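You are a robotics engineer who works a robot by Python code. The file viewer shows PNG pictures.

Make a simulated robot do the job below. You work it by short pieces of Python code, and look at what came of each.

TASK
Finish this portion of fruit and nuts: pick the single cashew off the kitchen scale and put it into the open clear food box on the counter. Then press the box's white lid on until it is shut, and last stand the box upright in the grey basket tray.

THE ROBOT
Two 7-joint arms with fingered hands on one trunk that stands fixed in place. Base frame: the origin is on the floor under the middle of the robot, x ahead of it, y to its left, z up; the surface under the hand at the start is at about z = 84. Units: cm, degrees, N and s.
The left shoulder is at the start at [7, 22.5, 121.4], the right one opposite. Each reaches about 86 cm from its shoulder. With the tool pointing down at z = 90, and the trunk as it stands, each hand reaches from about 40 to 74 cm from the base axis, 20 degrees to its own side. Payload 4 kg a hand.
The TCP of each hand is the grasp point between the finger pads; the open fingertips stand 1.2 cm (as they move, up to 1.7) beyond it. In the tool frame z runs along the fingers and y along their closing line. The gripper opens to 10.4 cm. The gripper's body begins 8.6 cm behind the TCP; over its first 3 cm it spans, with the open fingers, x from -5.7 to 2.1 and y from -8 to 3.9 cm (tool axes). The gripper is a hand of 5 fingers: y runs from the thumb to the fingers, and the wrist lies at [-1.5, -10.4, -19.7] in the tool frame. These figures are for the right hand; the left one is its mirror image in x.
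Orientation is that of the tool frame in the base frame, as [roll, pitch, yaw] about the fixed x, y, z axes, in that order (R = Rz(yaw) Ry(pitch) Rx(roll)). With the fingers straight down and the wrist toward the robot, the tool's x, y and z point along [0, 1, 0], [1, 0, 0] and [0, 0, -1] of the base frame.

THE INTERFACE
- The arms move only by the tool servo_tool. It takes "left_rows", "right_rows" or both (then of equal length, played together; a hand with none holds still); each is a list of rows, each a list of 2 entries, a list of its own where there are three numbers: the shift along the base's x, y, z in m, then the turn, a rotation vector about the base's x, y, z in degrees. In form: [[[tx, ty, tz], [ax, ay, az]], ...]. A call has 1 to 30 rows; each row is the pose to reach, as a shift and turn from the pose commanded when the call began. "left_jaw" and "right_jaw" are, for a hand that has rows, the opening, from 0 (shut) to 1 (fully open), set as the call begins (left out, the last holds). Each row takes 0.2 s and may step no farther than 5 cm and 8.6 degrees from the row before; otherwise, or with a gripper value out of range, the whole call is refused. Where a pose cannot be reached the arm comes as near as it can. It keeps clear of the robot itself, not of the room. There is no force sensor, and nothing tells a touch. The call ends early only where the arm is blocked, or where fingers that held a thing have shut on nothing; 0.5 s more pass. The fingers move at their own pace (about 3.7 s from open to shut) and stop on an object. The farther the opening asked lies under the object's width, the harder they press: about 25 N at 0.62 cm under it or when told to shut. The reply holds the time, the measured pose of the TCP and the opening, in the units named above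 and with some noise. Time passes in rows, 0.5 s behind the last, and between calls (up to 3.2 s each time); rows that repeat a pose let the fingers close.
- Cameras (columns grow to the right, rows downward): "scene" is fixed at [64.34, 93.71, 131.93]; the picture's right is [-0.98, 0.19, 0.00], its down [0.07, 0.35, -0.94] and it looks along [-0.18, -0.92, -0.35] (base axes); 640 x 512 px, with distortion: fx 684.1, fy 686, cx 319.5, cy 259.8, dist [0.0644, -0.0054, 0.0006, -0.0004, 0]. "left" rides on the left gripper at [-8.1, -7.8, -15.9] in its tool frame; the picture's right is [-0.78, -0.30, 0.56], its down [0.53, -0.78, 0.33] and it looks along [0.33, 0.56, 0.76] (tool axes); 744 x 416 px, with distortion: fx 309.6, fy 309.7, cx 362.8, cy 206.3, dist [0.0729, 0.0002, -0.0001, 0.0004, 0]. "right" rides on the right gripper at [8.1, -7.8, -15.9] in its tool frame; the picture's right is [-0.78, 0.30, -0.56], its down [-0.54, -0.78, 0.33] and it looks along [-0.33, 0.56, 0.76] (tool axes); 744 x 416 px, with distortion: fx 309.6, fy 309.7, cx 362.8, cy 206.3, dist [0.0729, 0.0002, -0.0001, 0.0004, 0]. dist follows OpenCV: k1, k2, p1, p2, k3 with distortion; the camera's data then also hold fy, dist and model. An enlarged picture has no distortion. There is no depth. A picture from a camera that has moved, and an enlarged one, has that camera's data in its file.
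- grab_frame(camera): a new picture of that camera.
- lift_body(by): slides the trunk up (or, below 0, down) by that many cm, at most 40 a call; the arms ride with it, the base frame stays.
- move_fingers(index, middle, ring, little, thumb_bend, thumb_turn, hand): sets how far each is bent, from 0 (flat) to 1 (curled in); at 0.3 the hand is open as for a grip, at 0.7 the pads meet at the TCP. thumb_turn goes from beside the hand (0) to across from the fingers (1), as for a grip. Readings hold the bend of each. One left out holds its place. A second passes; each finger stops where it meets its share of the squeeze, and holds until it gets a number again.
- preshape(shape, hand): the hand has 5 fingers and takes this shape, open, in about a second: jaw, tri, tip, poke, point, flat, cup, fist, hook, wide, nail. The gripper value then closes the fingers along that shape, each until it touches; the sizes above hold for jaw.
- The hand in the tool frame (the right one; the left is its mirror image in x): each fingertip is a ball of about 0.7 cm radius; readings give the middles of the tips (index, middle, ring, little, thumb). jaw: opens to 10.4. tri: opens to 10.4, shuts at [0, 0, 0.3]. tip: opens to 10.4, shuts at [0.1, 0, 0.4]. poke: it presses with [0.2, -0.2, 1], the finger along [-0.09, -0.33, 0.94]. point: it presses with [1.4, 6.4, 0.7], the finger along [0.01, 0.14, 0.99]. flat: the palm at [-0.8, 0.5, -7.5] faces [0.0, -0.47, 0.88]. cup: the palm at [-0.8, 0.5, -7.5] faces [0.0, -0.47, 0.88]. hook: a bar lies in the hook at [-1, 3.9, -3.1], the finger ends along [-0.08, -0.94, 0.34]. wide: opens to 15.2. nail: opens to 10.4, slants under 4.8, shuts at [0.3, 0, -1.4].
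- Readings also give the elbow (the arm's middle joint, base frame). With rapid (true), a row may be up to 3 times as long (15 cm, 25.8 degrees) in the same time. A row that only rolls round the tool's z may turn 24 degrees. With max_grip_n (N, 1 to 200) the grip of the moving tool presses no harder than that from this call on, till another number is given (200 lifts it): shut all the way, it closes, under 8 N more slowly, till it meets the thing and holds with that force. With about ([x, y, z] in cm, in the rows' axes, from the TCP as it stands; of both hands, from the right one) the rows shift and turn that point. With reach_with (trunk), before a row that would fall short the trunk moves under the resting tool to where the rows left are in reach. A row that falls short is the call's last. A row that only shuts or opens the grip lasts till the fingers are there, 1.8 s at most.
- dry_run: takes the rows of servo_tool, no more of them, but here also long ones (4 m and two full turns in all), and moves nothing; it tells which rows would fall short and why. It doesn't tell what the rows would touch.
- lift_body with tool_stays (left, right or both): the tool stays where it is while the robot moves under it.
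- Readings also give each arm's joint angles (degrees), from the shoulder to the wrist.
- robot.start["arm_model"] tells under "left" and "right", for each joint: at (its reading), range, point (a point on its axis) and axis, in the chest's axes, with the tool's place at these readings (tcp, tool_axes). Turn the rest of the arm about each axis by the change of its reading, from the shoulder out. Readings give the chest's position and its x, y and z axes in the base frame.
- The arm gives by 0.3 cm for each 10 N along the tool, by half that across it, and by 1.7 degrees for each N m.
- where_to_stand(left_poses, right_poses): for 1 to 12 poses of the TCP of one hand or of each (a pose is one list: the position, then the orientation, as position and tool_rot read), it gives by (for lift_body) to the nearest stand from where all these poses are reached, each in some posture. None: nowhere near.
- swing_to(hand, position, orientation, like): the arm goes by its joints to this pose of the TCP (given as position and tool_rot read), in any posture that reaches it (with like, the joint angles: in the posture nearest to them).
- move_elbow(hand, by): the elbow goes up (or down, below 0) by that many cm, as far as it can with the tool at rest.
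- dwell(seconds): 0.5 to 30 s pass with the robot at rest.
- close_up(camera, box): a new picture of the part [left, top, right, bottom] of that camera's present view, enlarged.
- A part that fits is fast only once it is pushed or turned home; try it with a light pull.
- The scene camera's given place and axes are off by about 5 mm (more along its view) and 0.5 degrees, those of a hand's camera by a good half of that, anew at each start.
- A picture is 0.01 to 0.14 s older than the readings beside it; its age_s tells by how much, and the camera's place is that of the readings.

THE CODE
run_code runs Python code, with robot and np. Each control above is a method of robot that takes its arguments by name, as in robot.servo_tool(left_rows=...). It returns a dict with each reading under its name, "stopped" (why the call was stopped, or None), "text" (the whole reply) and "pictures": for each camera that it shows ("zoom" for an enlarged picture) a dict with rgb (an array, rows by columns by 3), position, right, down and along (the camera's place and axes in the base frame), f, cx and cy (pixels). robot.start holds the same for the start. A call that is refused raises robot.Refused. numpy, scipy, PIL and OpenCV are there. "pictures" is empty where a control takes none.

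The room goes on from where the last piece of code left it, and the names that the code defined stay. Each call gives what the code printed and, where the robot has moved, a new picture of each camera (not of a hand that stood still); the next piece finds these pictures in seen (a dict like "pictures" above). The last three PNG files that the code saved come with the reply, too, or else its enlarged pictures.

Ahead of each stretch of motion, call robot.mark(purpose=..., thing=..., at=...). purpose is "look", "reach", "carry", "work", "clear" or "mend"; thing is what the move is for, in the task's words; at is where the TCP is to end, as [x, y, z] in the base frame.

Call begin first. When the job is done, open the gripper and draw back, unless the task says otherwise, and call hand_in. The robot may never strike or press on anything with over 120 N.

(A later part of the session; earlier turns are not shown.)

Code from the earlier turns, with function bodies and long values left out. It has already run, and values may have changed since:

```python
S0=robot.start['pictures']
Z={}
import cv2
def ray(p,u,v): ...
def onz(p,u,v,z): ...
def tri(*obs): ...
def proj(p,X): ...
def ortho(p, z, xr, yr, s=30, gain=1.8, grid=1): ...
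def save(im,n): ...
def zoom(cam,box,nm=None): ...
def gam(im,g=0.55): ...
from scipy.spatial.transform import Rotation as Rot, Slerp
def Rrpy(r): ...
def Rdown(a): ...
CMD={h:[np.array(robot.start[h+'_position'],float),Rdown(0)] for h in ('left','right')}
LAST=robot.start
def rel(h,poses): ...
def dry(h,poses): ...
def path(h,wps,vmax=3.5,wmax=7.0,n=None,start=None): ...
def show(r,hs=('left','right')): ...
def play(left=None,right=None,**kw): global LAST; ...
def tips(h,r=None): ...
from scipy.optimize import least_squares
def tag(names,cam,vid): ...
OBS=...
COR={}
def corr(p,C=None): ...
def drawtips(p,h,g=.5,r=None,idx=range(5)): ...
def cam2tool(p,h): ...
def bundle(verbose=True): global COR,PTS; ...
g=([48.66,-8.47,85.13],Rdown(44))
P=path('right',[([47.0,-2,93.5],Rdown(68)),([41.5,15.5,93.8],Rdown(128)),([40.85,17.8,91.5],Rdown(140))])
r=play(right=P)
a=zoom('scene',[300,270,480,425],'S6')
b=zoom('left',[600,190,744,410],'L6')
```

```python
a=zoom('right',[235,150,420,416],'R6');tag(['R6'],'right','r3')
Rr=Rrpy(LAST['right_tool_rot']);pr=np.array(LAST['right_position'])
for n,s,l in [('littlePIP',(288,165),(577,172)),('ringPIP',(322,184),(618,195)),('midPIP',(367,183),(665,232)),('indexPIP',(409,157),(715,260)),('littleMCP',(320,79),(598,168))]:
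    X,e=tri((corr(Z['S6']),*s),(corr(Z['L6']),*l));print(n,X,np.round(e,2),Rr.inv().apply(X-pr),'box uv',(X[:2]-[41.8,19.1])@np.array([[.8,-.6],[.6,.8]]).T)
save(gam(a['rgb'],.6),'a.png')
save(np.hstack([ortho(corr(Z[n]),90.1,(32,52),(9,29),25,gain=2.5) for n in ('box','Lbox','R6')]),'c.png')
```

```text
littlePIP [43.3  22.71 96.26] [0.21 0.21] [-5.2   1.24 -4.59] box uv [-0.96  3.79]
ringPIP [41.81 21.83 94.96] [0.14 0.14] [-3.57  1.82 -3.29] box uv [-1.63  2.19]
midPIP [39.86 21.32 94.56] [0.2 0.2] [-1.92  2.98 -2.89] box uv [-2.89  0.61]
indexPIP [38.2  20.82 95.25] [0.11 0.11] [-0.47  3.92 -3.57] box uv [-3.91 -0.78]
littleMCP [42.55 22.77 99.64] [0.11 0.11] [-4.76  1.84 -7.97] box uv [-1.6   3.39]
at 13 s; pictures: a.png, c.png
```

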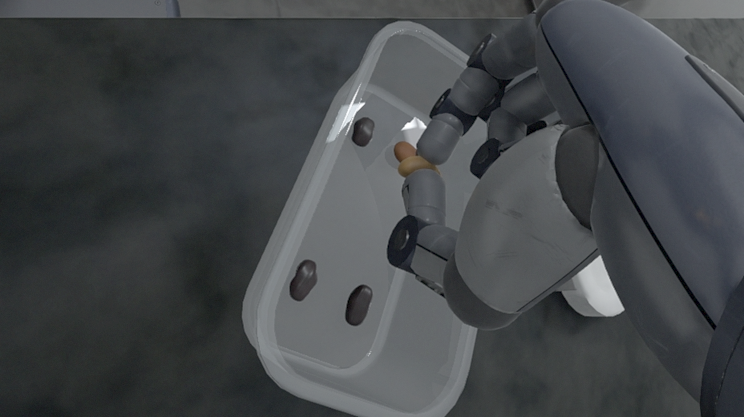

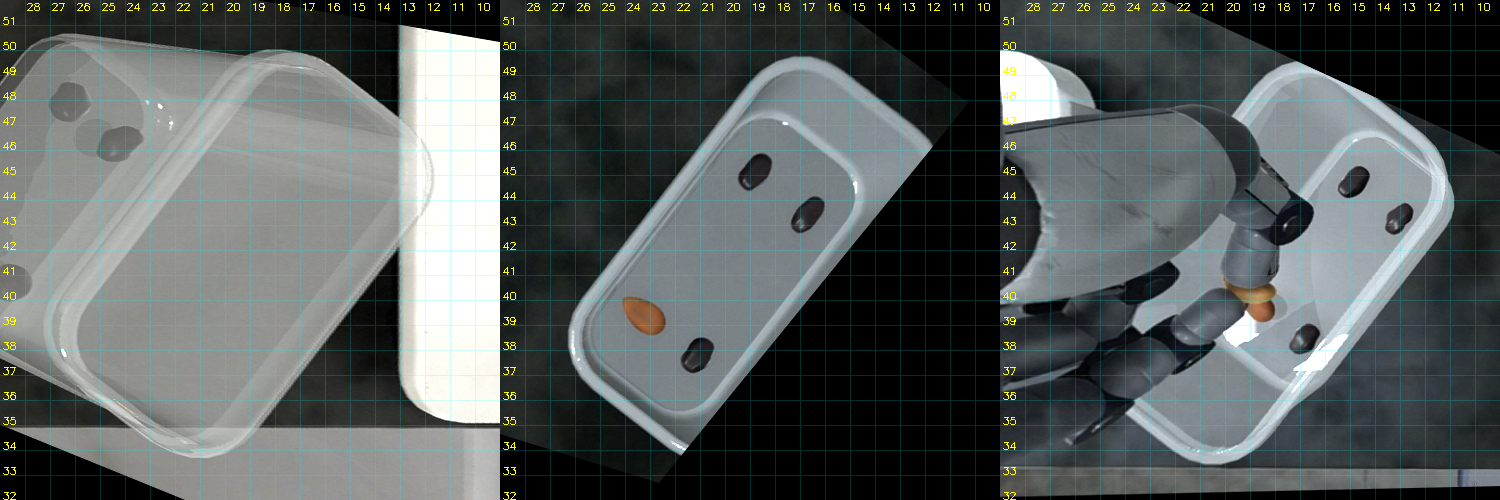

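```python
OBS['r3'].append(('R6',363,131.5));OBS['r2'].append(('R6',303,280.5));OBS['r1'].append(('R6',359,305))
bundle()
from scipy.spatial import ConvexHull
from scipy.ndimage import map_coordinates, gaussian_filter
def rrect(cx,cy,th,L,W,r,z,n=10):
    P=[]
    for sx,sy,a0 in ((1,1,0),(-1,1,90),(-1,-1,180),(1,-1,270)):
        for a in np.radians(np.linspace(a0,a0+90,n)): P.append([sx*(L/2-r)+r*np.cos(a),sy*(W/2-r)+r*np.sin(a)])
    c,s=np.cos(np.radians(th)),np.sin(np.radians(th));P=np.array(P)@np.array([[c,s],[-s,c]])+[cx,cy]
    return np.c_[P,np.full(len(P),z)]
def rimmodel(x):
    cx,cy,th,L,W,r,z=x
    return np.vstack([rrect(cx,cy,th,L-.3,W-.3,r-.15,z),rrect(cx,cy,th,L,W,r,z-.15),rrect(cx,cy,th,L,W,r,z-.45)])
def sdist(p,X,uv):
    h=ConvexHull(proj(p,X));return (np.array(uv)@h.equations[:,:2].T+h.equations[:,2]).max(1)/p['f']*((X.mean(0)-p['position'])@p['along'])
def edgepts(p,X,ok,w=6,step=8,thr=1.2):
    g=gaussian_filter(p['rgb'].astype(float).mean(2),.8);uv=proj(p,X);h=ConvexHull(uv);V=uv[h.vertices];V=np.vstack([V,V[:1]])
    s=np.r_[0,np.cumsum(np.linalg.norm(np.diff(V,axis=0),axis=1))];out=[]
    for t in np.arange(0,s[-1],step):
        i=min(np.searchsorted(s,t,side='right')-1,len(V)-2);d=(V[i+1]-V[i])/(s[i+1]-s[i]);q=V[i]+d*(t-s[i]);n=np.array([d[1],-d[0]])
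        if not(w<q[0]<g.shape[1]-w and w<q[1]<g.shape[0]-w) or not ok(*q): continue
        k=np.arange(-w,w+.01,.25);pr=np.mean([map_coordinates(g,[q[1]+k*n[1]+j*d[1],q[0]+k*n[0]+j*d[0]],order=1) for j in (-2,-1,0,1,2)],0)
        gr=-np.gradient(pr,.25);j=gr.argmax()
        if gr[j]>thr and 0<j<len(k)-1: out.append(q+k[j]*n)
    return np.array(out)
def fit(model,x0,views,prior=None,ws=(10,5,3)):
    x=np.array(x0,float)
    for w in ws:
        E=[(corr(Z[n]),edgepts(corr(Z[n]),model(x),ok,w)) for n,ok in views]
        f=lambda x:np.r_[np.concatenate([sdist(p,model(x),e)/.03 for p,e in E if len(e)]),(x-x0)/np.array(prior if prior is not None else [5.]*len(x))]
        s=least_squares(f,x,loss='soft_l1');x=s.x
    print('fit',x,[(len(e),round(float(np.sqrt(np.mean(sdist(p,model(x),e)**2))),3)) for p,e in E if len(e)])
    ims=[]
    for p,e in E:
        im=gam(p['rgb'],.6).copy();uv=proj(p,model(x));cv2.polylines(im,[np.round(uv[ConvexHull(uv).vertices]).astype(np.int32)],True,(0,255,0),1)
        for q in e: cv2.circle(im,(int(round(q[0])),int(round(q[1]))),1,(255,0,0),-1)
        ims.append(im)
    return x,ims
BOXV=[('box',lambda u,v:v<205 and (u<95 or 270<u<490)),('Lbox',lambda u,v:True),('R6',lambda u,v:(v<60 and u<470) or v>360)]
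BOX,ims=fit(rimmodel,[41.7,18.8,-37,16.5,9.6,2.3,89.9],BOXV)
for n,im in zip('abc',ims): save(im,n+'.png')
```

```text
cost 12.02744579235047 154
scene [ 0.04  0.36  0.05  0.16 -0.06  0.4 ]
left [ 0.19 -0.2   0.08  0.07  0.13 -0.1 ]
right [ 0.04  0.28 -0.4  -0.01  0.25 -0.07]
l0 [ 0.04 -0.04  0.02  0.01  0.01 -0.01]
r0 [ 0.05 -0.02 -0.    0.04  0.01 -0.03]
r1 [ 0.13 -0.04 -0.03  0.02  0.04 -0.  ]
r2 [-0.09  0.02 -0.03 -0.03 -0.    0.03]
r3 [ 0.    0.06 -0.01 -0.02  0.   -0.  ]
lab1 [73.09  8.5  84.06]
lab2 [73.09  6.65 84.07]
lab3 [69.49  6.64 84.07]
lab4 [69.48  8.48 84.07]
sW [52.26 -3.32 85.74]
si [52.27 -6.59 85.75]
sd1 [35.49 -7.96 85.76]
sd2 [33.1  -7.96 85.76]
sd3 [33.12 -1.99 85.75]
sd4 [35.51 -1.96 85.75]
r1 [45.75 17.42 84.69]
r2 [43.84 15.06 84.63]
r3 [37.54 19.99 84.66]
fit [ 41.63  18.73 -37.69  16.28   9.04   2.58  90.01] [(40, 0.021), (84, 0.019), (39, 0.023)]
at 13 s; pictures: a.png, b.png, c.png
```

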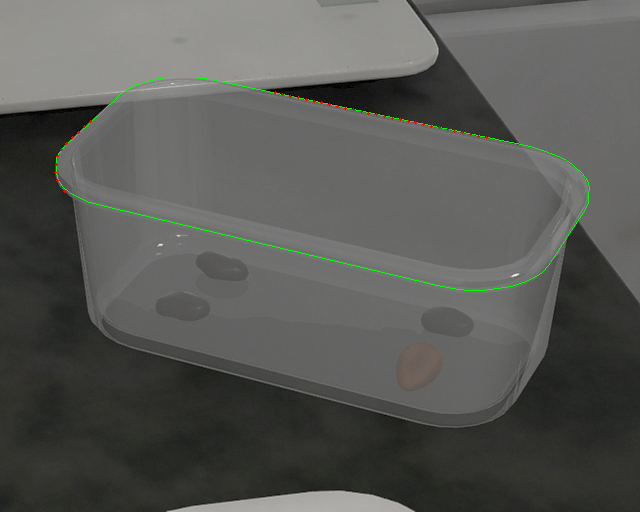

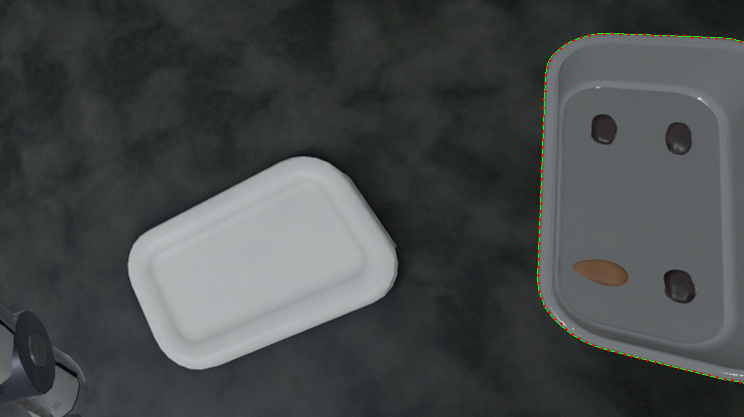

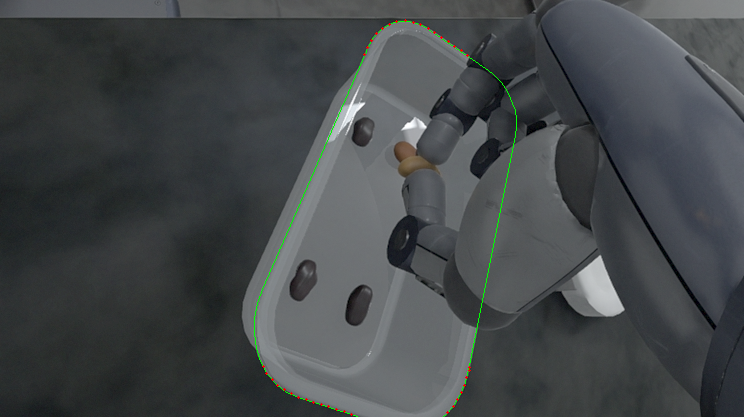

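```python
tx,ty=40.85-.65*.611,17.8-.65*.791
robot.mark(purpose='carry',thing='cashew',at=[tx,ty,84.6])
r=play(right=path('right',[([tx,ty,89],Rdown(141)),([tx,ty,84.6],Rdown(141))],vmax=1.6))
a=zoom('right',[235,150,420,416],'R7a')
robot.mark(purpose='clear',thing='cashew',at=[tx,ty,84.6])
r=play(right=[CMD['right']],right_jaw=0.2)
b=zoom('right',[235,150,420,416],'R7b');c=zoom('scene',[305,315,465,430],'S7')
for n,p in zip('abc',(a,b,c)): save(gam(p['rgb'],.6),n+'.png')
```

```text
t 14.8 stopped: None
right [40.62, 17.1, 84.51] [-179.8, 0.0, -128.8] gap 0.22 cmd [40.45 17.29 84.6 ] [ 180.    0. -129.]
  tips [[0.33, 0.63, -1.26], [-0.91, -0.31, -5.42], [-2.43, -0.58, -6.15], [-3.66, -0.64, -6.64], [0.36, -1.12, -1.52]] bend [0.75, 0.98, 0.99, 1.0, 0.5, 1.0]
  q [66.4, -7.7, -87.1, 60.2, 103.0, -74.6, -79.7] elbow [36.52, -16.34, 108.66]
t 16.3 stopped: None
right [40.63, 17.1, 84.54] [-179.8, 0.0, -128.8] gap 2.01 cmd [40.45 17.29 84.6 ] [ 180.    0. -129.]
  tips [[0.35, 1.79, -1.33], [-0.9, -0.43, -4.8], [-2.49, -0.65, -5.59], [-3.72, -0.91, -6.22], [0.31, -1.84, -1.48]] bend [0.72, 0.93, 0.96, 0.96, 0.5, 1.0]
  q [66.5, -7.7, -87.0, 60.3, 103.0, -74.6, -79.6] elbow [36.52, -16.34, 108.66]
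at 16 s; pictures: scene, right, a.png, b.png, c.png
```

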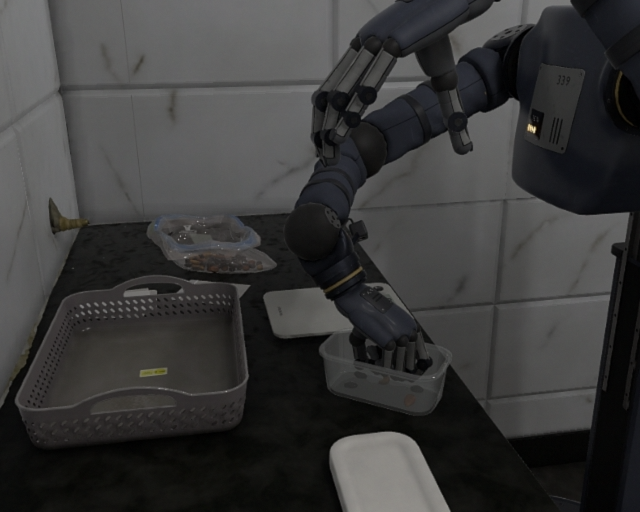

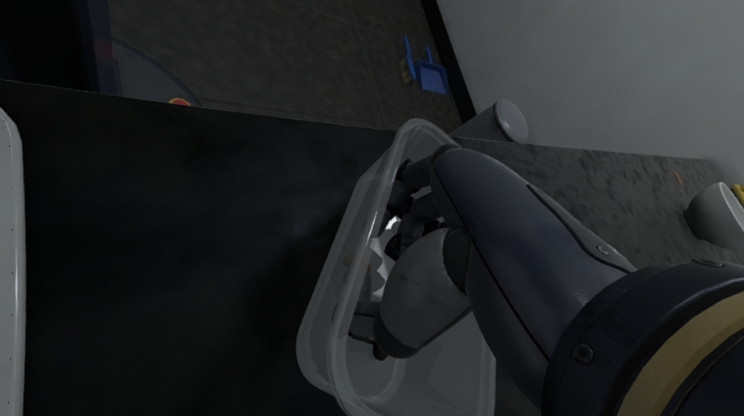

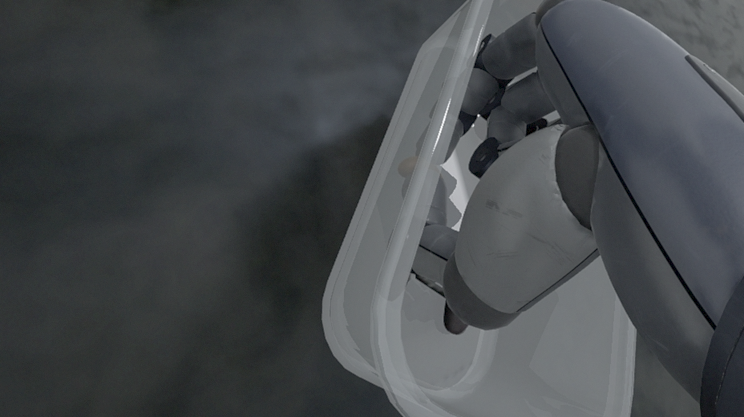

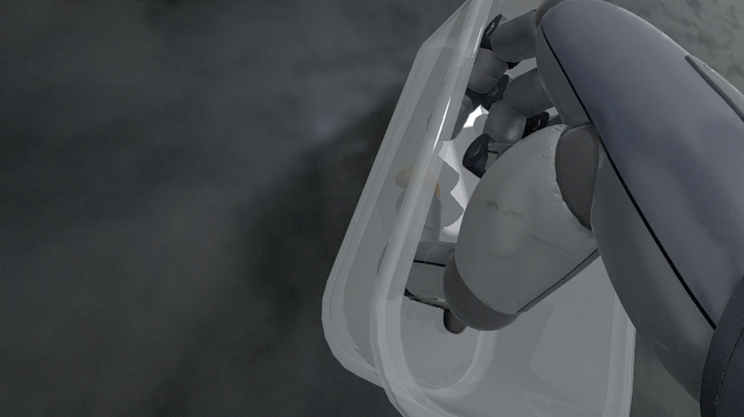

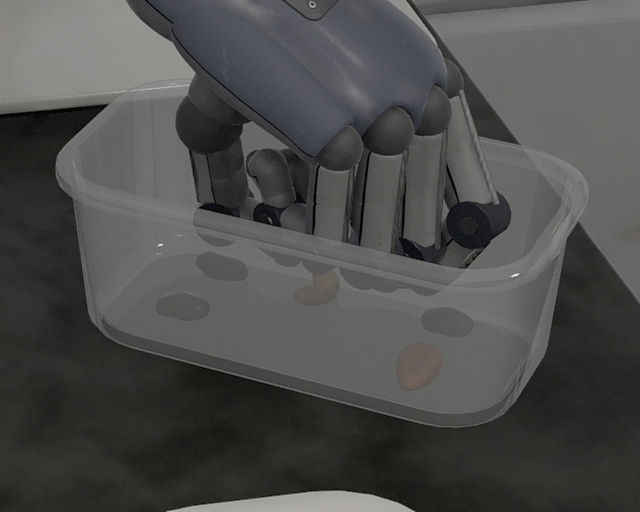

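```python
def lidmodel(x):
    cx,cy,th,L,W,r,z,h=x
    return np.vstack([rrect(cx,cy,th,L-.7,W-.7,r-.35,z),rrect(cx,cy,th,L-.2,W-.2,r-.1,z-.12),rrect(cx,cy,th,L,W,r,z-.35),rrect(cx,cy,th,L,W,r,z-h)])
LID,ims=fit(lidmodel,[47,39.1,90,16.8,9.7,2.8,86.2,1.2],[('lid',lambda u,v:True),('Llid',lambda u,v:not(u>488 and v<195)),('lidedge',lambda u,v:True)],ws=(20,10,5,3))
for n,im in zip('abc',ims): save(im,n+'.png')
def camat(h,p,R):
    sg=1 if h=='right' else -1
    Mt=Rrpy(robot.start[h+'_tool_rot']).inv().as_matrix()@np.stack([S0[h][k] for k in ('right','down','along')],1);M=R.as_matrix()@Mt
    q=dict(S0[h]);q.update(position=np.array(p)+R.apply([8.1*sg,-7.8,-15.9]),right=M[:,0],down=M[:,1],along=M[:,2]);return q
for p,y in [([50,-10,94],100),([50,-10,94],90),([54,-6,94],100),([54,-6,94],90),([54,-4,95],110),([46,-8,94],80)]:
    q=camat('right',p,Rdown(y));uv=proj(q,rimmodel(BOX));print(p,y,q['position'],uv.min(0),uv.max(0))
for z in (100,95,90):
    q=camat('left',[47,38.5,z],Rdown(0));uv=proj(q,lidmodel(LID));print(z,uv.min(0),uv.max(0));uv=proj(q,rimmodel(BOX));print('  box',uv.min(0),uv.max(0))
```

```text
fit [46.93 38.98 90.46 16.86  9.75  3.05 86.49  2.24] [(97, 0.027), (119, 0.028), (110, 0.02)]
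[50, -10, 94] 100 [ 43.38 -19.09 109.9 ] [347.15 -26.38] [435.28 102.23]
[50, -10, 94] 90 [ 41.9 -17.8 109.9] [298.35 -63.28] [407.68  76.95]
[54, -6, 94] 100 [ 47.38 -15.09 109.9 ] [300.83 -51.29] [401.97  92.63]
[54, -6, 94] 90 [ 45.9 -13.8 109.9] [242.47 -88.2 ] [372.74  71.6 ]
[54, -4, 95] 110 [ 49.06 -14.1  110.9 ] [332.68  -6.61] [414.51 127.57]
[46, -8, 94] 80 [ 36.67 -14.27 109.9 ] [273.35 -56.32] [401.39  92.19]
100 [365.76 219.94] [552.73 374.75]
  box [680.42  62.42] [1117.92  437.88]
95 [337.31 201.99] [544.95 379.19]
  box [701.26 -39.61] [1420.21  487.16]
90 [300.5  177.76] [534.19 385.5 ]
  box [ 737.17 -293.03] [2479.6   651.05]
at 16 s; pictures: a.png, b.png, c.png
```

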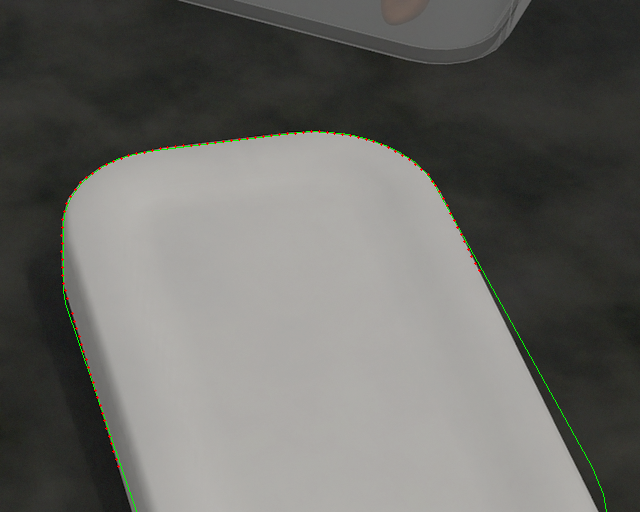

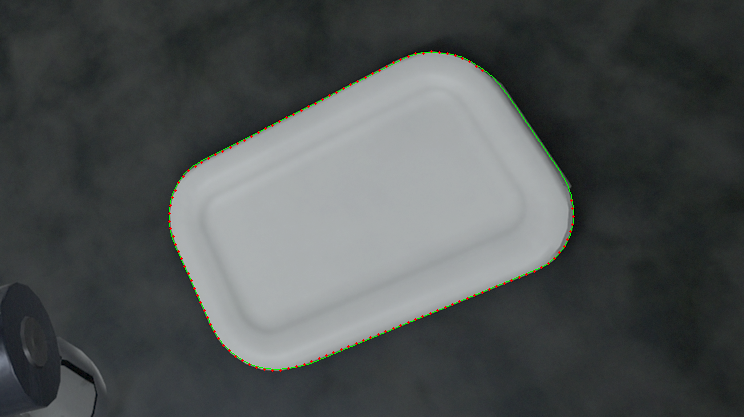

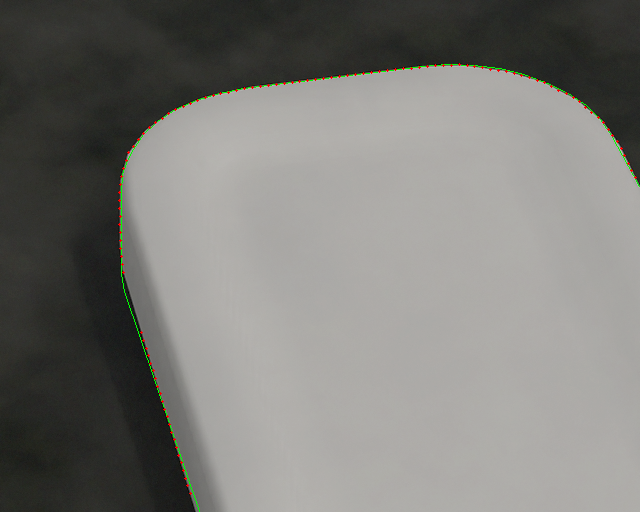

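```python
def lidlocal(L,W,r,h):
    return np.vstack([rrect(0,0,0,L-.7,W-.7,r-.35,0),rrect(0,0,0,L-.2,W-.2,r-.1,-.12),rrect(0,0,0,L,W,r,-.35),rrect(0,0,0,L,W,r,-h)])
def lidmodel(x):
    cx,cy,z,rx,ry,th,L,W,r,h=x
    return Rrpy([rx,ry,th]).apply(lidlocal(L,W,r,h))+[cx,cy,z]
LID,ims=fit(lidmodel,[47,39.1,86,0,3,90,16.9,9.7,2.9,1.6],[('lid',lambda u,v:True),('Llid',lambda u,v:not(u>488 and v<195)),('lidedge',lambda u,v:True)],ws=(20,10,5,3))
for n,im in zip('abc',ims): save(im,n+'.png')
```

```text
fit [46.96 39.19 86.12 -0.2   3.14 89.97 17.05  9.84  3.03  1.74] [(135, 0.012), (120, 0.01), (119, 0.012)]
at 16 s; pictures: a.png, b.png, c.png
```

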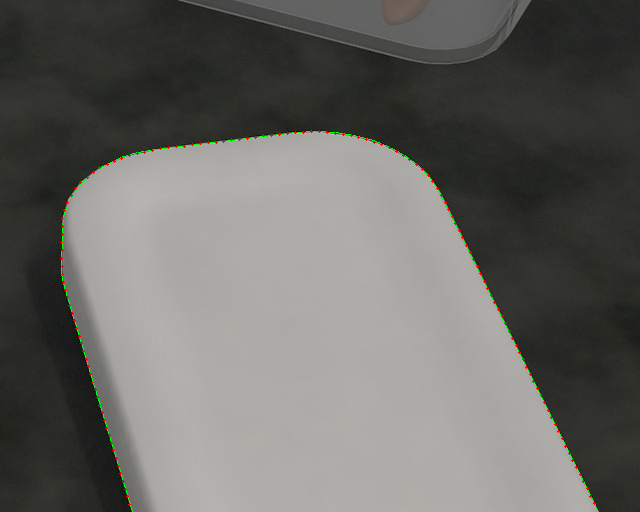

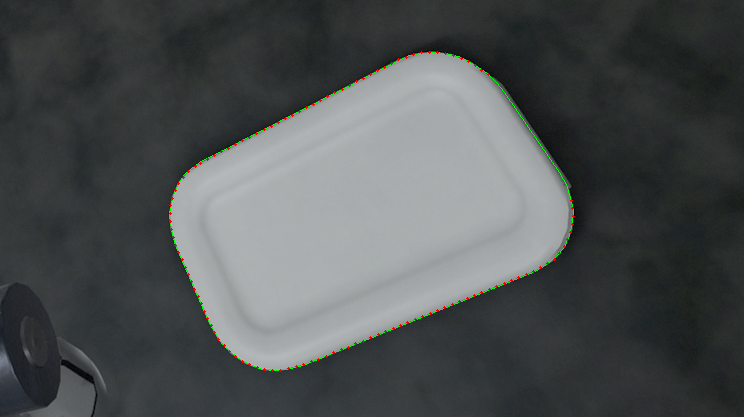

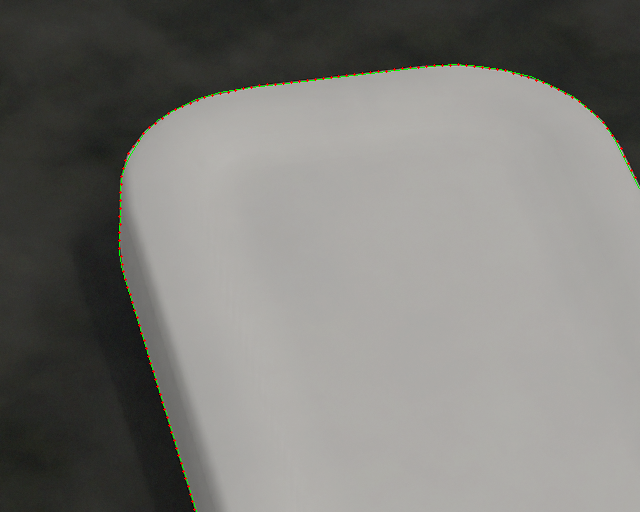

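```python
RL=Rot.from_rotvec([-3.1,0,0],degrees=True)*Rdown(0)
robot.mark(purpose='reach',thing='white lid',at=[46.96,38.7,85.55])
r=robot.preshape(shape='wide',hand='left');show(r,['left'])
CMD['left'][0]=np.array([47.3,38.68,120.27])
PR=path('right',[([tx,ty,91],Rdown(141)),([tx+2,ty-3,94.5],Rdown(138)),([54,-7,95],Rdown(118))],n=14)
PL=path('left',[([46.96,38.7,90.5],RL)],n=14)
print(np.array([p for p,_ in PR]))
r=play(left=PL,right=PR,left_jaw=0.8)
a=zoom('left',[280,160,580,400],'L8');tag(['L8'],'left','l1')
b=zoom('right',[320,15,480,155],'R8');tag(['R8'],'right','r4')
c=zoom('scene',[305,315,465,430],'S8');tag(['S8'],'scene','s')
for n,p in zip('abc',(a,b,c)): save(gam(p['rgb'],.6),n+'.png')
print(tips('left'))
```

```text
t 17.2 stopped: None
left [47.36, 38.72, 120.23] [-180.0, 0.0, 90.0] gap 14.96 cmd [ 47.34  38.69 120.25] [180.   0.  90.]
  tips [[-0.6, 8.09, -1.33], [1.16, 7.98, -1.08], [2.81, 8.22, -1.46], [4.47, 7.49, -3.5], [0.01, -8.31, -1.38]] bend [0.15, 0.18, 0.14, 0.02, 0.0, 1.0]
  q [61.8, 64.4, -15.1, 111.5, 71.9, -108.8, 27.4] elbow [21.05, 51.74, 116.19]
[[40.45 17.29 85.91]
 [40.45 17.29 88.33]
 [40.45 17.29 90.94]
 [41.33 16.   93.46]
 [42.73 13.84 94.53]
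 [43.97 11.8  94.66]
 [45.24  9.63 94.76]
 [46.55  7.34 94.84]
 [47.89  4.91 94.9 ]
 [49.27  2.34 94.95]
 [50.7  -0.4  94.98]
 [52.17 -3.29 94.99]
 [53.38 -5.74 95.  ]
 [54.   -7.   95.  ]]
t 20.6 stopped: None
left [46.74, 38.48, 90.56] [-179.9, 3.2, 89.8] gap 12.12 cmd [46.96 38.7  90.5 ] [180.    3.1  90. ]
  tips [[-0.65, 6.7, -0.24], [1.15, 6.77, -0.16], [2.84, 6.97, -0.53], [4.31, 6.61, -2.48], [0.07, -6.79, -0.42]] bend [0.26, 0.25, 0.24, 0.18, 0.0, 0.98]
  q [2.7, 81.4, -18.7, 117.7, 53.9, -48.1, 41.1] elbow [9.29, 55.1, 115.84]
right [54.22, -6.8, 95.03] [179.9, -0.1, -151.8] gap 2.01 cmd [54. -7. 95.] [ 180.    0. -152.]
  tips [[0.35, 1.79, -1.33], [-0.9, -0.43, -4.8], [-2.43, -0.63, -5.5], [-3.72, -0.91, -6.22], [0.31, -1.84, -1.48]] bend [0.72, 0.93, 0.95, 0.96, 0.5, 1.0]
  q [75.8, 26.3, -77.7, 71.6, 111.9, -82.0, -76.5] elbow [36.99, -35.31, 114.33]
[[53.44 37.82 90.82]
 [53.51 39.61 90.64]
 [53.72 41.32 90.92]
 [53.37 42.9  92.78]
 [39.95 38.6  90.99]]
at 21 s; pictures: scene, right, left, a.png, b.png, c.png
```

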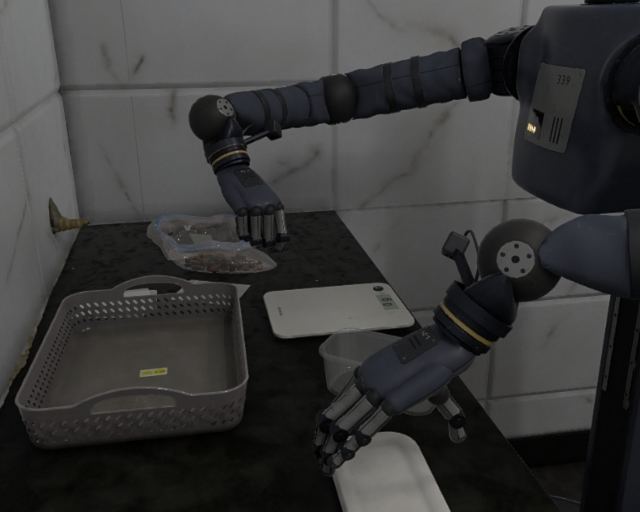

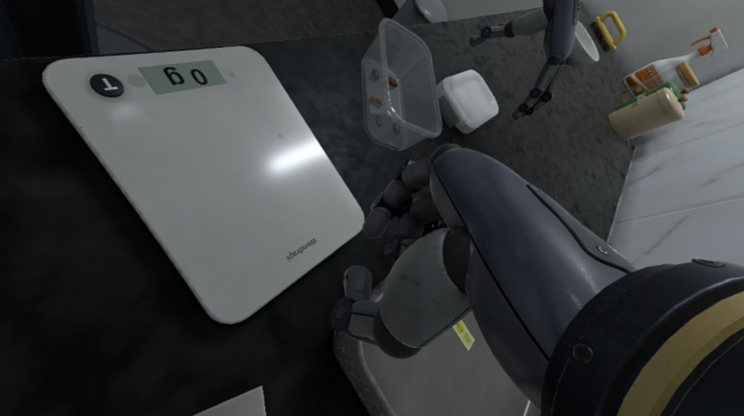

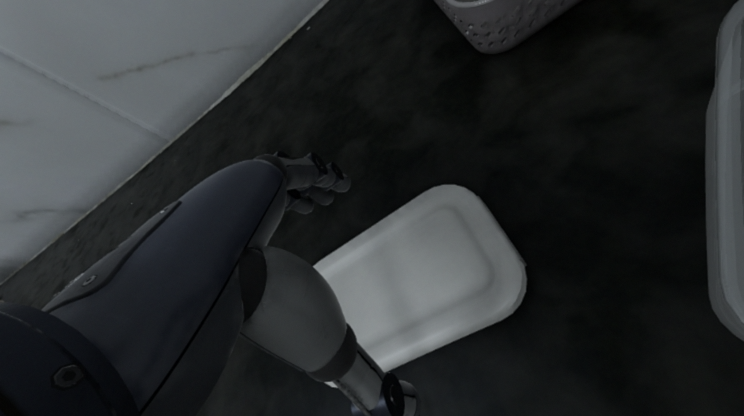

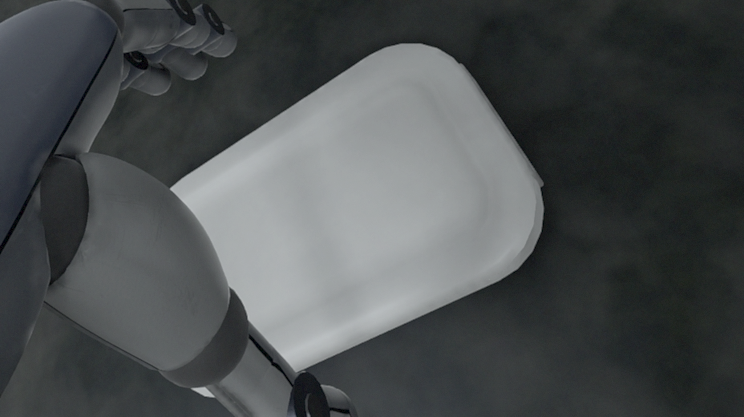

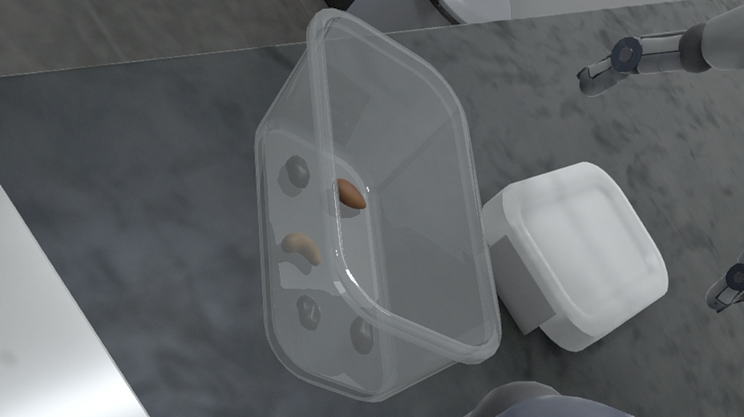

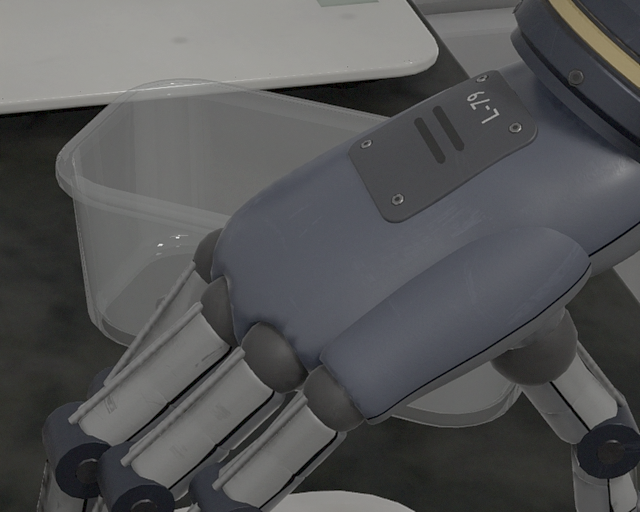

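```python
a=zoom('right',[125,45,235,107],'R8disp');b=zoom('right',[252,222,352,278],'R8W');tag(['R8disp','R8W'],'right','r4')
c=zoom('right',[415,305,515,361],'R8lab');tag(['R8lab'],'right','r4')
for n,ks in (('R8disp',['sd1','sd2','sd3','sd4']),('R8W',['sW','si']),('R8lab',['lab1','lab2']),('R8',['r1','r2','r3'])):
    for k in ks: print(n,k,proj(corr(Z[n]),PTS[k]))
for n,p in zip('abc',(a,b,c)): save(gam(p['rgb'],.6),n+'.png')
print(cam2tool(Z['L8'],'left')[0],cam2tool(Z['R8'],'right')[0])
```

```text
R8disp sd1 [[210.65 336.23]]
R8disp sd2 [[ 97.88 166.69]]
R8disp sd3 [[564.26 101.2 ]]
R8disp sd4 [[662.44 247.36]]
R8W sW [[481.3  153.03]]
R8W si [[277.46 297.34]]
R8lab lab1 [[438.92 259.94]]
R8lab lab2 [[393.31 342.22]]
R8 r1 [[361.8  334.44]]
R8 r2 [[306.91 312.38]]
R8 r3 [[296.8  170.04]]
[46.75 38.49 90.69] [53.94 -6.88 94.99]
at 21 s; pictures: a.png, b.png, c.png
```

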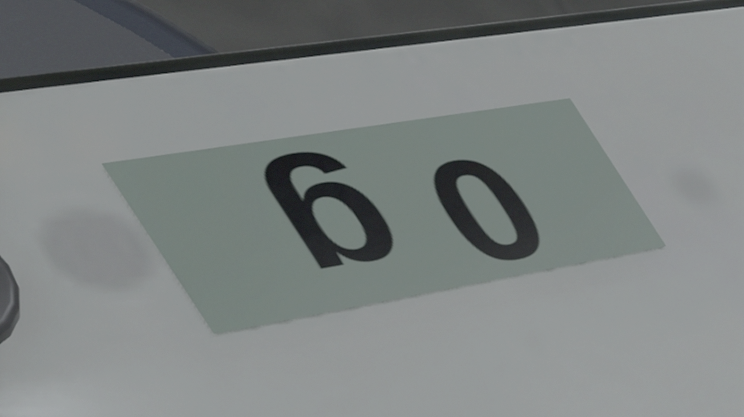

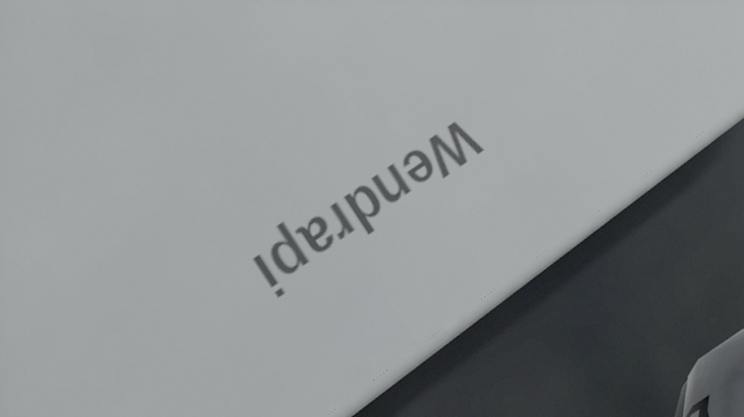

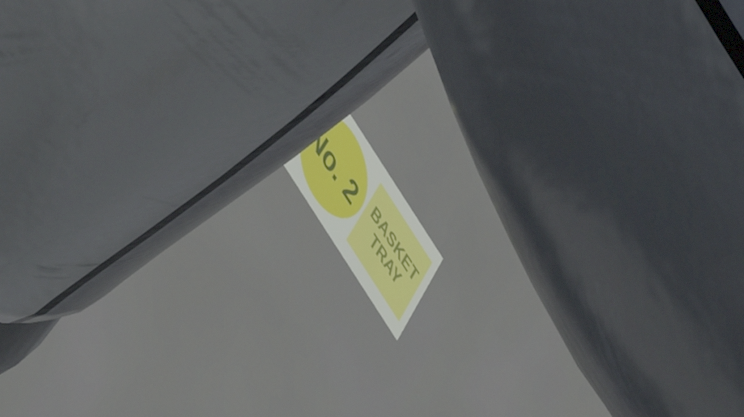

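```python
for k,o in dict(sd1=('R8disp',214,335.5),sd2=('R8disp',102,163.5),sd3=('R8disp',569,98),sd4=('R8disp',666,246),sW=('R8W',484.5,149.5),si=('R8W',280,293),lab1=('R8lab',443,258),lab2=('R8lab',397.5,340.5),r1=('R8',362,334),r2=('R8',309,311.5),r3=('R8',297,171)).items(): OBS[k].append(o)
bundle(False);print(COR['left'],COR['right'],COR['r4'])
zoom('right',[410,60,540,140],'R8lid');tag(['R8lid'],'right','r4')
BOXV.append(('R8',lambda u,v:(u>420 and 60<v<185) or (u>470 and v>315)))
BOX,ims0=fit(rimmodel,BOX,BOXV,ws=(5,3))
LIDV=[('lid',lambda u,v:True),('Llid',lambda u,v:not(u>488 and v<195)),('lidedge',lambda u,v:True),('R8lid',lambda u,v:u>300)]
LID,ims=fit(lidmodel,LID,LIDV,ws=(6,3))
L1,im1=fit(lidmodel,LID,[('L8',lambda u,v:(190<u<455 and v<200) or (u>320 and v>200))],prior=[5,5,.01,.01,.01,5,.001,.001,.001,.001],ws=(10,5,3))
save(ims0[-1],'a.png');save(ims[-1],'b.png');save(im1[0],'c.png')
```

```text
cost 14.014050720353284 182
[ 0.19 -0.19  0.08  0.07  0.12 -0.12] [ 0.05  0.3  -0.4   0.03  0.22 -0.06] [-0.02  0.03 -0.    0.01 -0.01 -0.01]
fit [ 41.63  18.72 -37.67  16.28   9.05   2.6   90.  ] [(42, 0.027), (84, 0.016), (38, 0.026), (25, 0.034)]
fit [46.96 39.2  86.08 -0.12  3.47 89.94 17.09  9.86  3.05  1.7 ] [(136, 0.015), (120, 0.012), (119, 0.014), (71, 0.04)]
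fit [46.88 39.05 86.27 -0.12  3.47 89.98 17.09  9.86  3.05  1.7 ] [(75, 0.01)]
at 21 s; pictures: a.png, b.png, c.png
```

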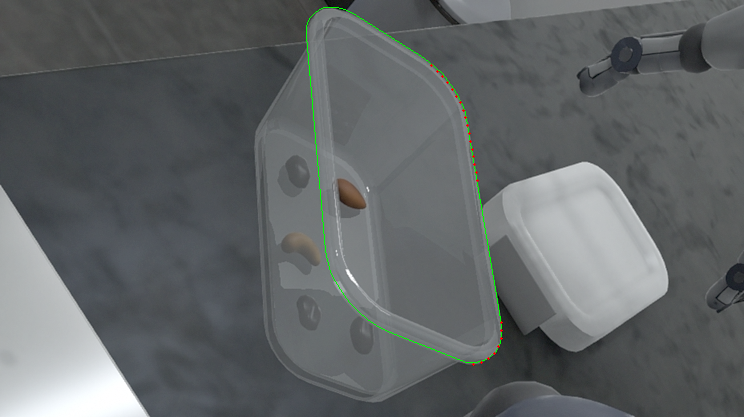

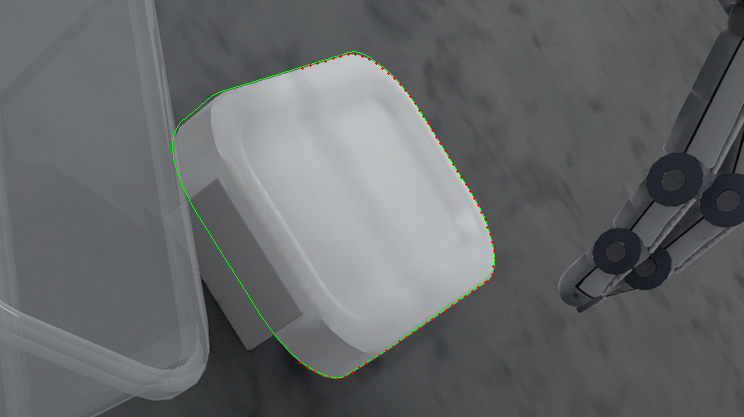

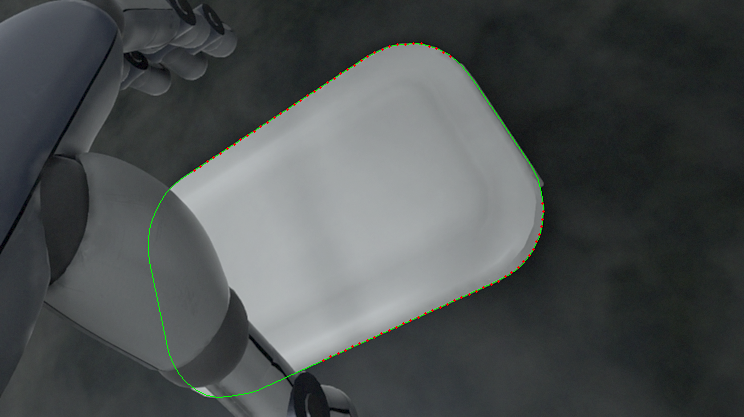

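```python
robot.mark(purpose='reach',thing='white lid',at=[47.05,38.7,85.6])
g=([47.05,38.7,85.6],RL)
r=play(left=path('left',[g],vmax=2))
r=play(left=[g],left_jaw=0,max_grip_n=20)
print(tips('left'))
a=zoom('left',[260,130,560,410],'L9');tag(['L9'],'left','l2')
b=zoom('right',[410,50,540,145],'R9');tag(['R9'],'right','r4')
c=zoom('scene',[305,400,475,512],'S9');tag(['S9'],'scene','s')
for n,p in zip('abc',(a,b,c)): save(gam(p['rgb'],.6),n+'.png')
```

```text
t 21.8 stopped: None
left [47.12, 38.51, 85.62] [-179.9, 3.2, 89.8] gap 12.12 cmd [47.05 38.7  85.6 ] [180.    3.1  90. ]
  tips [[-0.65, 6.7, -0.24], [1.15, 6.77, -0.16], [2.84, 6.97, -0.53], [4.31, 6.61, -2.48], [0.07, -6.79, -0.42]] bend [0.26, 0.25, 0.24, 0.18, 0.0, 0.98]
  q [2.3, 74.3, -21.9, 113.1, 47.6, -46.3, 39.1] elbow [9.39, 54.15, 111.82]
t 23.7 stopped: None
left [47.02, 38.53, 85.64] [-179.9, 3.0, 89.8] gap 9.63 cmd [47.05 38.7  85.6 ] [180.    3.1  90. ]
  tips [[-0.6, 4.99, 0.35], [1.07, 5.2, 0.45], [2.83, 5.06, -0.02], [4.31, 4.61, -1.4], [0.02, -5.72, 0.18]] bend [0.36, 0.36, 0.36, 0.41, 0.34, 0.98]
  q [2.3, 74.4, -21.9, 113.2, 47.7, -46.3, 39.1] elbow [9.39, 54.15, 111.82]
[[52.01 37.89 85.31]
 [52.22 39.56 85.13]
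 [52.09 41.34 85.5 ]
 [51.65 42.89 86.8 ]
 [41.3  38.56 85.47]]
at 24 s; pictures: scene, left, a.png, b.png, c.png
```

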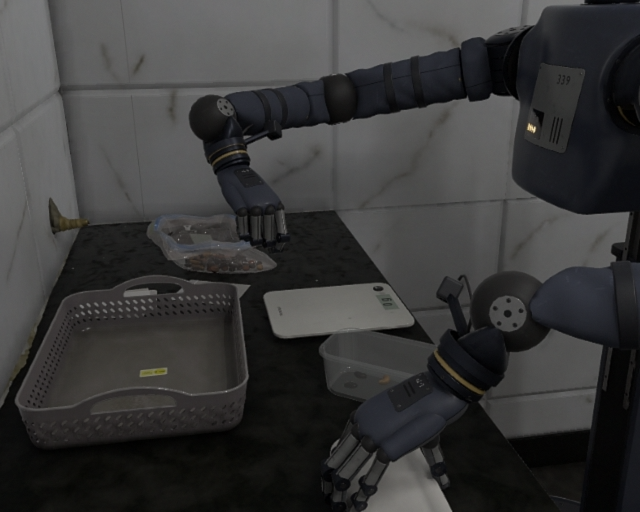

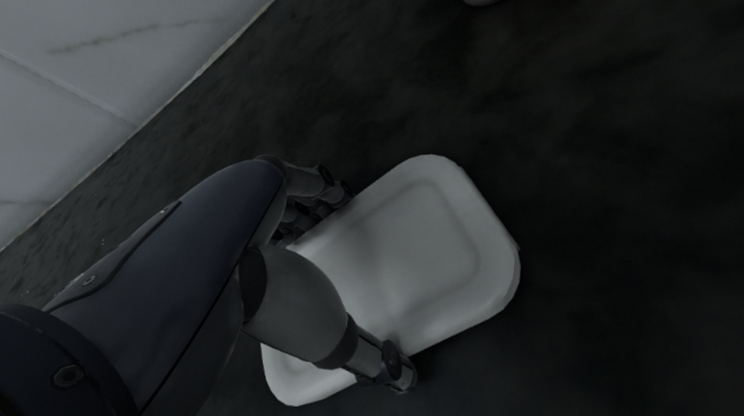

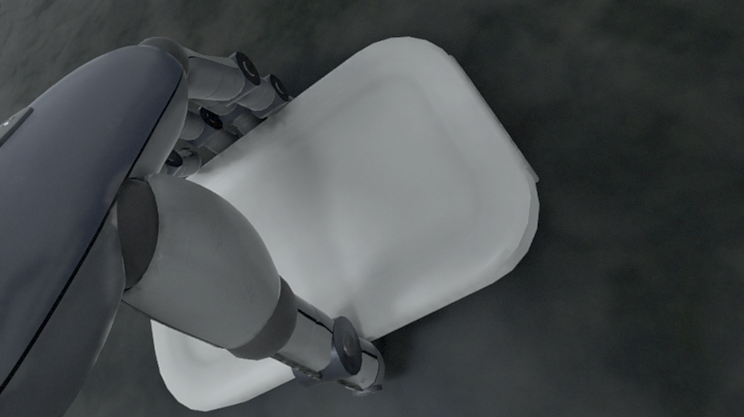

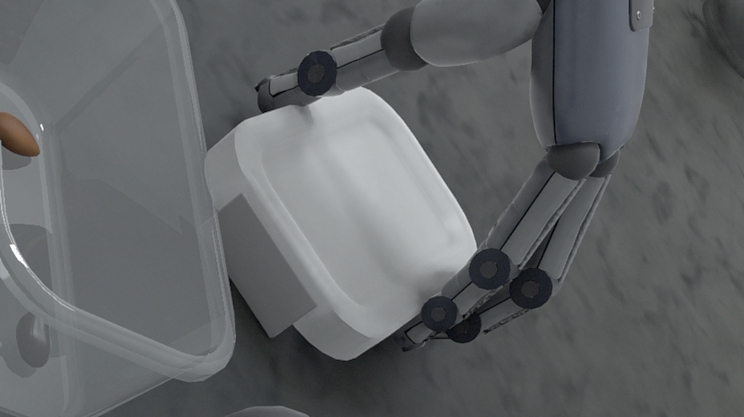

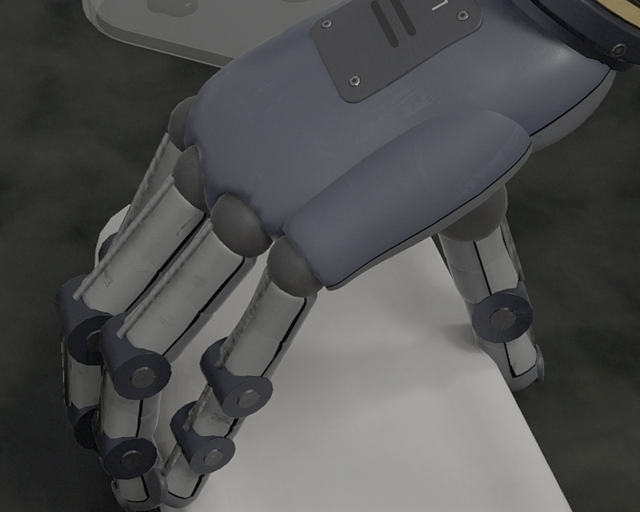

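```python
FIX=[5,5,5,5,5,5,.001,.001,.001,.001]
okL=lambda u,v:(300<u<445 and v<150) or (u>395 and v>195) or (u<280 and v>335)
L2,ims=fit(lidmodel,LID+np.r_[-.3,np.zeros(9)],[('L9',okL),('R9',lambda u,v:(u>345 and v<235) or (300<u<385 and v>320) or (u<255 and v<140)),('S9',lambda u,v:(u>510 and v>400) or (u<125 and v<255))],prior=FIX,ws=(12,6,3))
pc,Rc=CMD['left']
RLid=Rrpy(L2[3:6]);off=Rc.inv().apply(L2[:3]-pc);Rrel=Rc.inv()*RLid
print('lid in tool',off,Rrel.as_euler('xyz',degrees=True))
def tool_for(c,th):
    R=Rrpy([0,0,th])*Rrel.inv();return np.array(c)-R.apply(off),R
H=tool_for([BOX[0],BOX[1],93.3],BOX[2]+180);print(H[0],H[1].as_euler('xyz',degrees=True))
mid=Rot.from_rotvec([0,0,-38],degrees=True)*H[1];mid2=Rot.from_rotvec([0,0,-3],degrees=True)*H[1]
P=path('left',[(pc+[0,0,3],Rc),([46.3,35.5,94.3],mid),(H[0]+[.3,1,2],mid2),H],vmax=2.6,wmax=5.5)
print(np.array([p for p,_ in P]));d=dry('left',P)
for n,im in zip('abc',ims): save(im,n+'.png')
```

```text
fit [46.77 39.15 86.11 -1.75  3.22 90.77 17.09  9.86  3.05  1.7 ] [(69, 0.03), (40, 0.036), (23, 0.033)]
lid in tool [ 0.42 -0.28 -0.53] [178.21  -0.12  -0.77]
[42.12 18.66 92.76] [-178.21   -0.09  141.56]
[[47.05 38.7  86.63]
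 [47.05 38.7  88.59]
 [46.9  38.04 91.28]
 [46.55 36.56 93.65]
 [46.17 34.93 94.35]
 [45.66 32.81 94.48]
 [45.05 30.21 94.58]
 [44.37 27.39 94.66]
 [43.69 24.6  94.71]
 [43.06 22.08 94.75]
 [42.55 20.11 94.76]
 [42.24 19.06 93.9 ]
 [42.12 18.66 92.76]]
every row is in reach
left fingertips at the last pose, as now bent (base frame): [[45.7, 22.2, 92.2], [44.5, 23.4, 92.2], [43.1, 24.4, 92.6], [41.6, 24.9, 94.0], [38.6, 14.2, 92.7]]
at 24 s; pictures: scene, a.png, b.png, c.png
```

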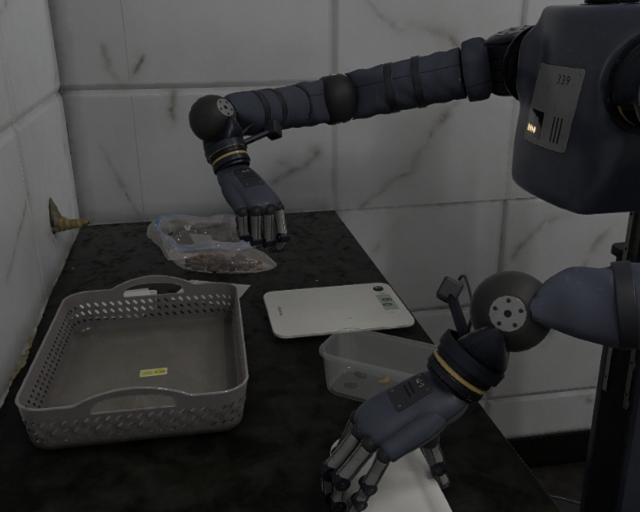

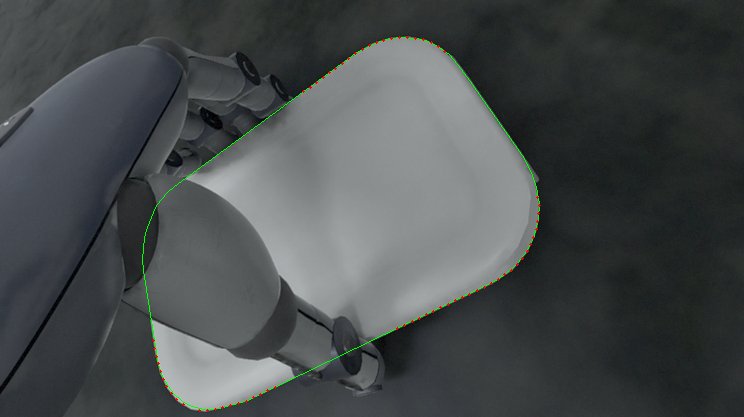

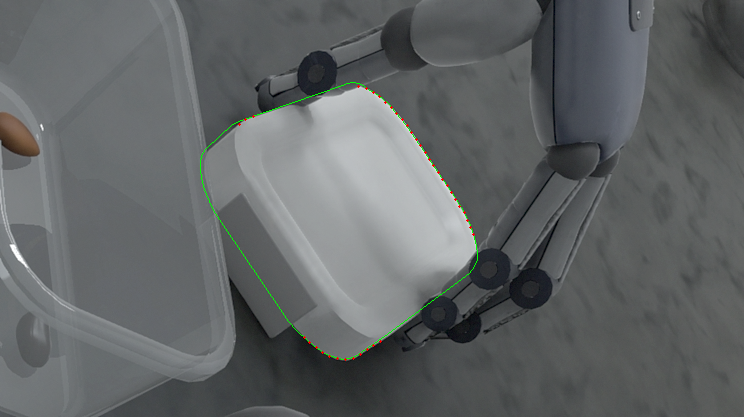

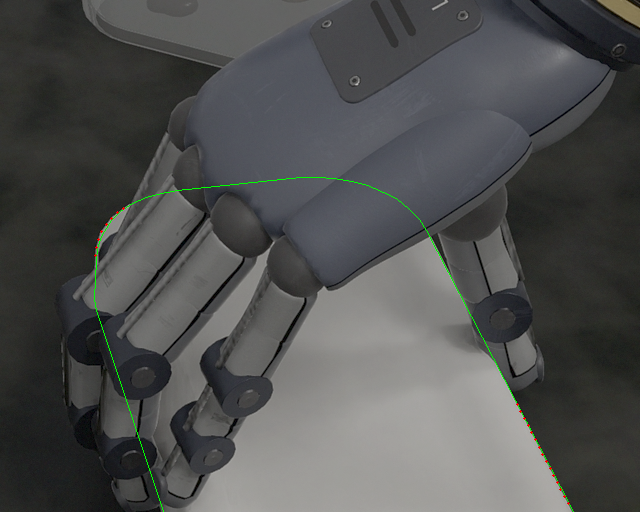

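```python
robot.mark(purpose='carry',thing='white lid',at=[42.1,18.7,90.3])
r=play(left=P)
a=zoom('left',[260,130,560,410],'L10');tag(['L10'],'left','l3')
b=zoom('right',[340,5,490,155],'R10');tag(['R10'],'right','r4')
c=zoom('scene',[300,290,475,430],'S10');tag(['S10'],'scene','s')
for n,p in zip('abc',(a,b,c)): save(gam(p['rgb'],.6),n+'.png')
```

```text
t 26.8 stopped: None
left [41.99, 18.52, 92.97] [-178.3, 0.2, 141.6] gap 9.17 cmd [42.12 18.66 92.76] [-178.21   -0.09  141.56]
  tips [[-0.6, 4.99, 0.35], [1.07, 5.2, 0.45], [2.72, 5.15, -0.03], [4.33, 4.55, -1.27], [0.08, -5.77, 0.14]] bend [0.36, 0.36, 0.36, 0.42, 0.32, 0.98]
  q [76.0, 41.2, -93.1, 129.7, 50.3, -114.0, 136.2] elbow [32.15, 42.86, 114.74]
at 27 s; pictures: scene, left, a.png, b.png, c.png
```

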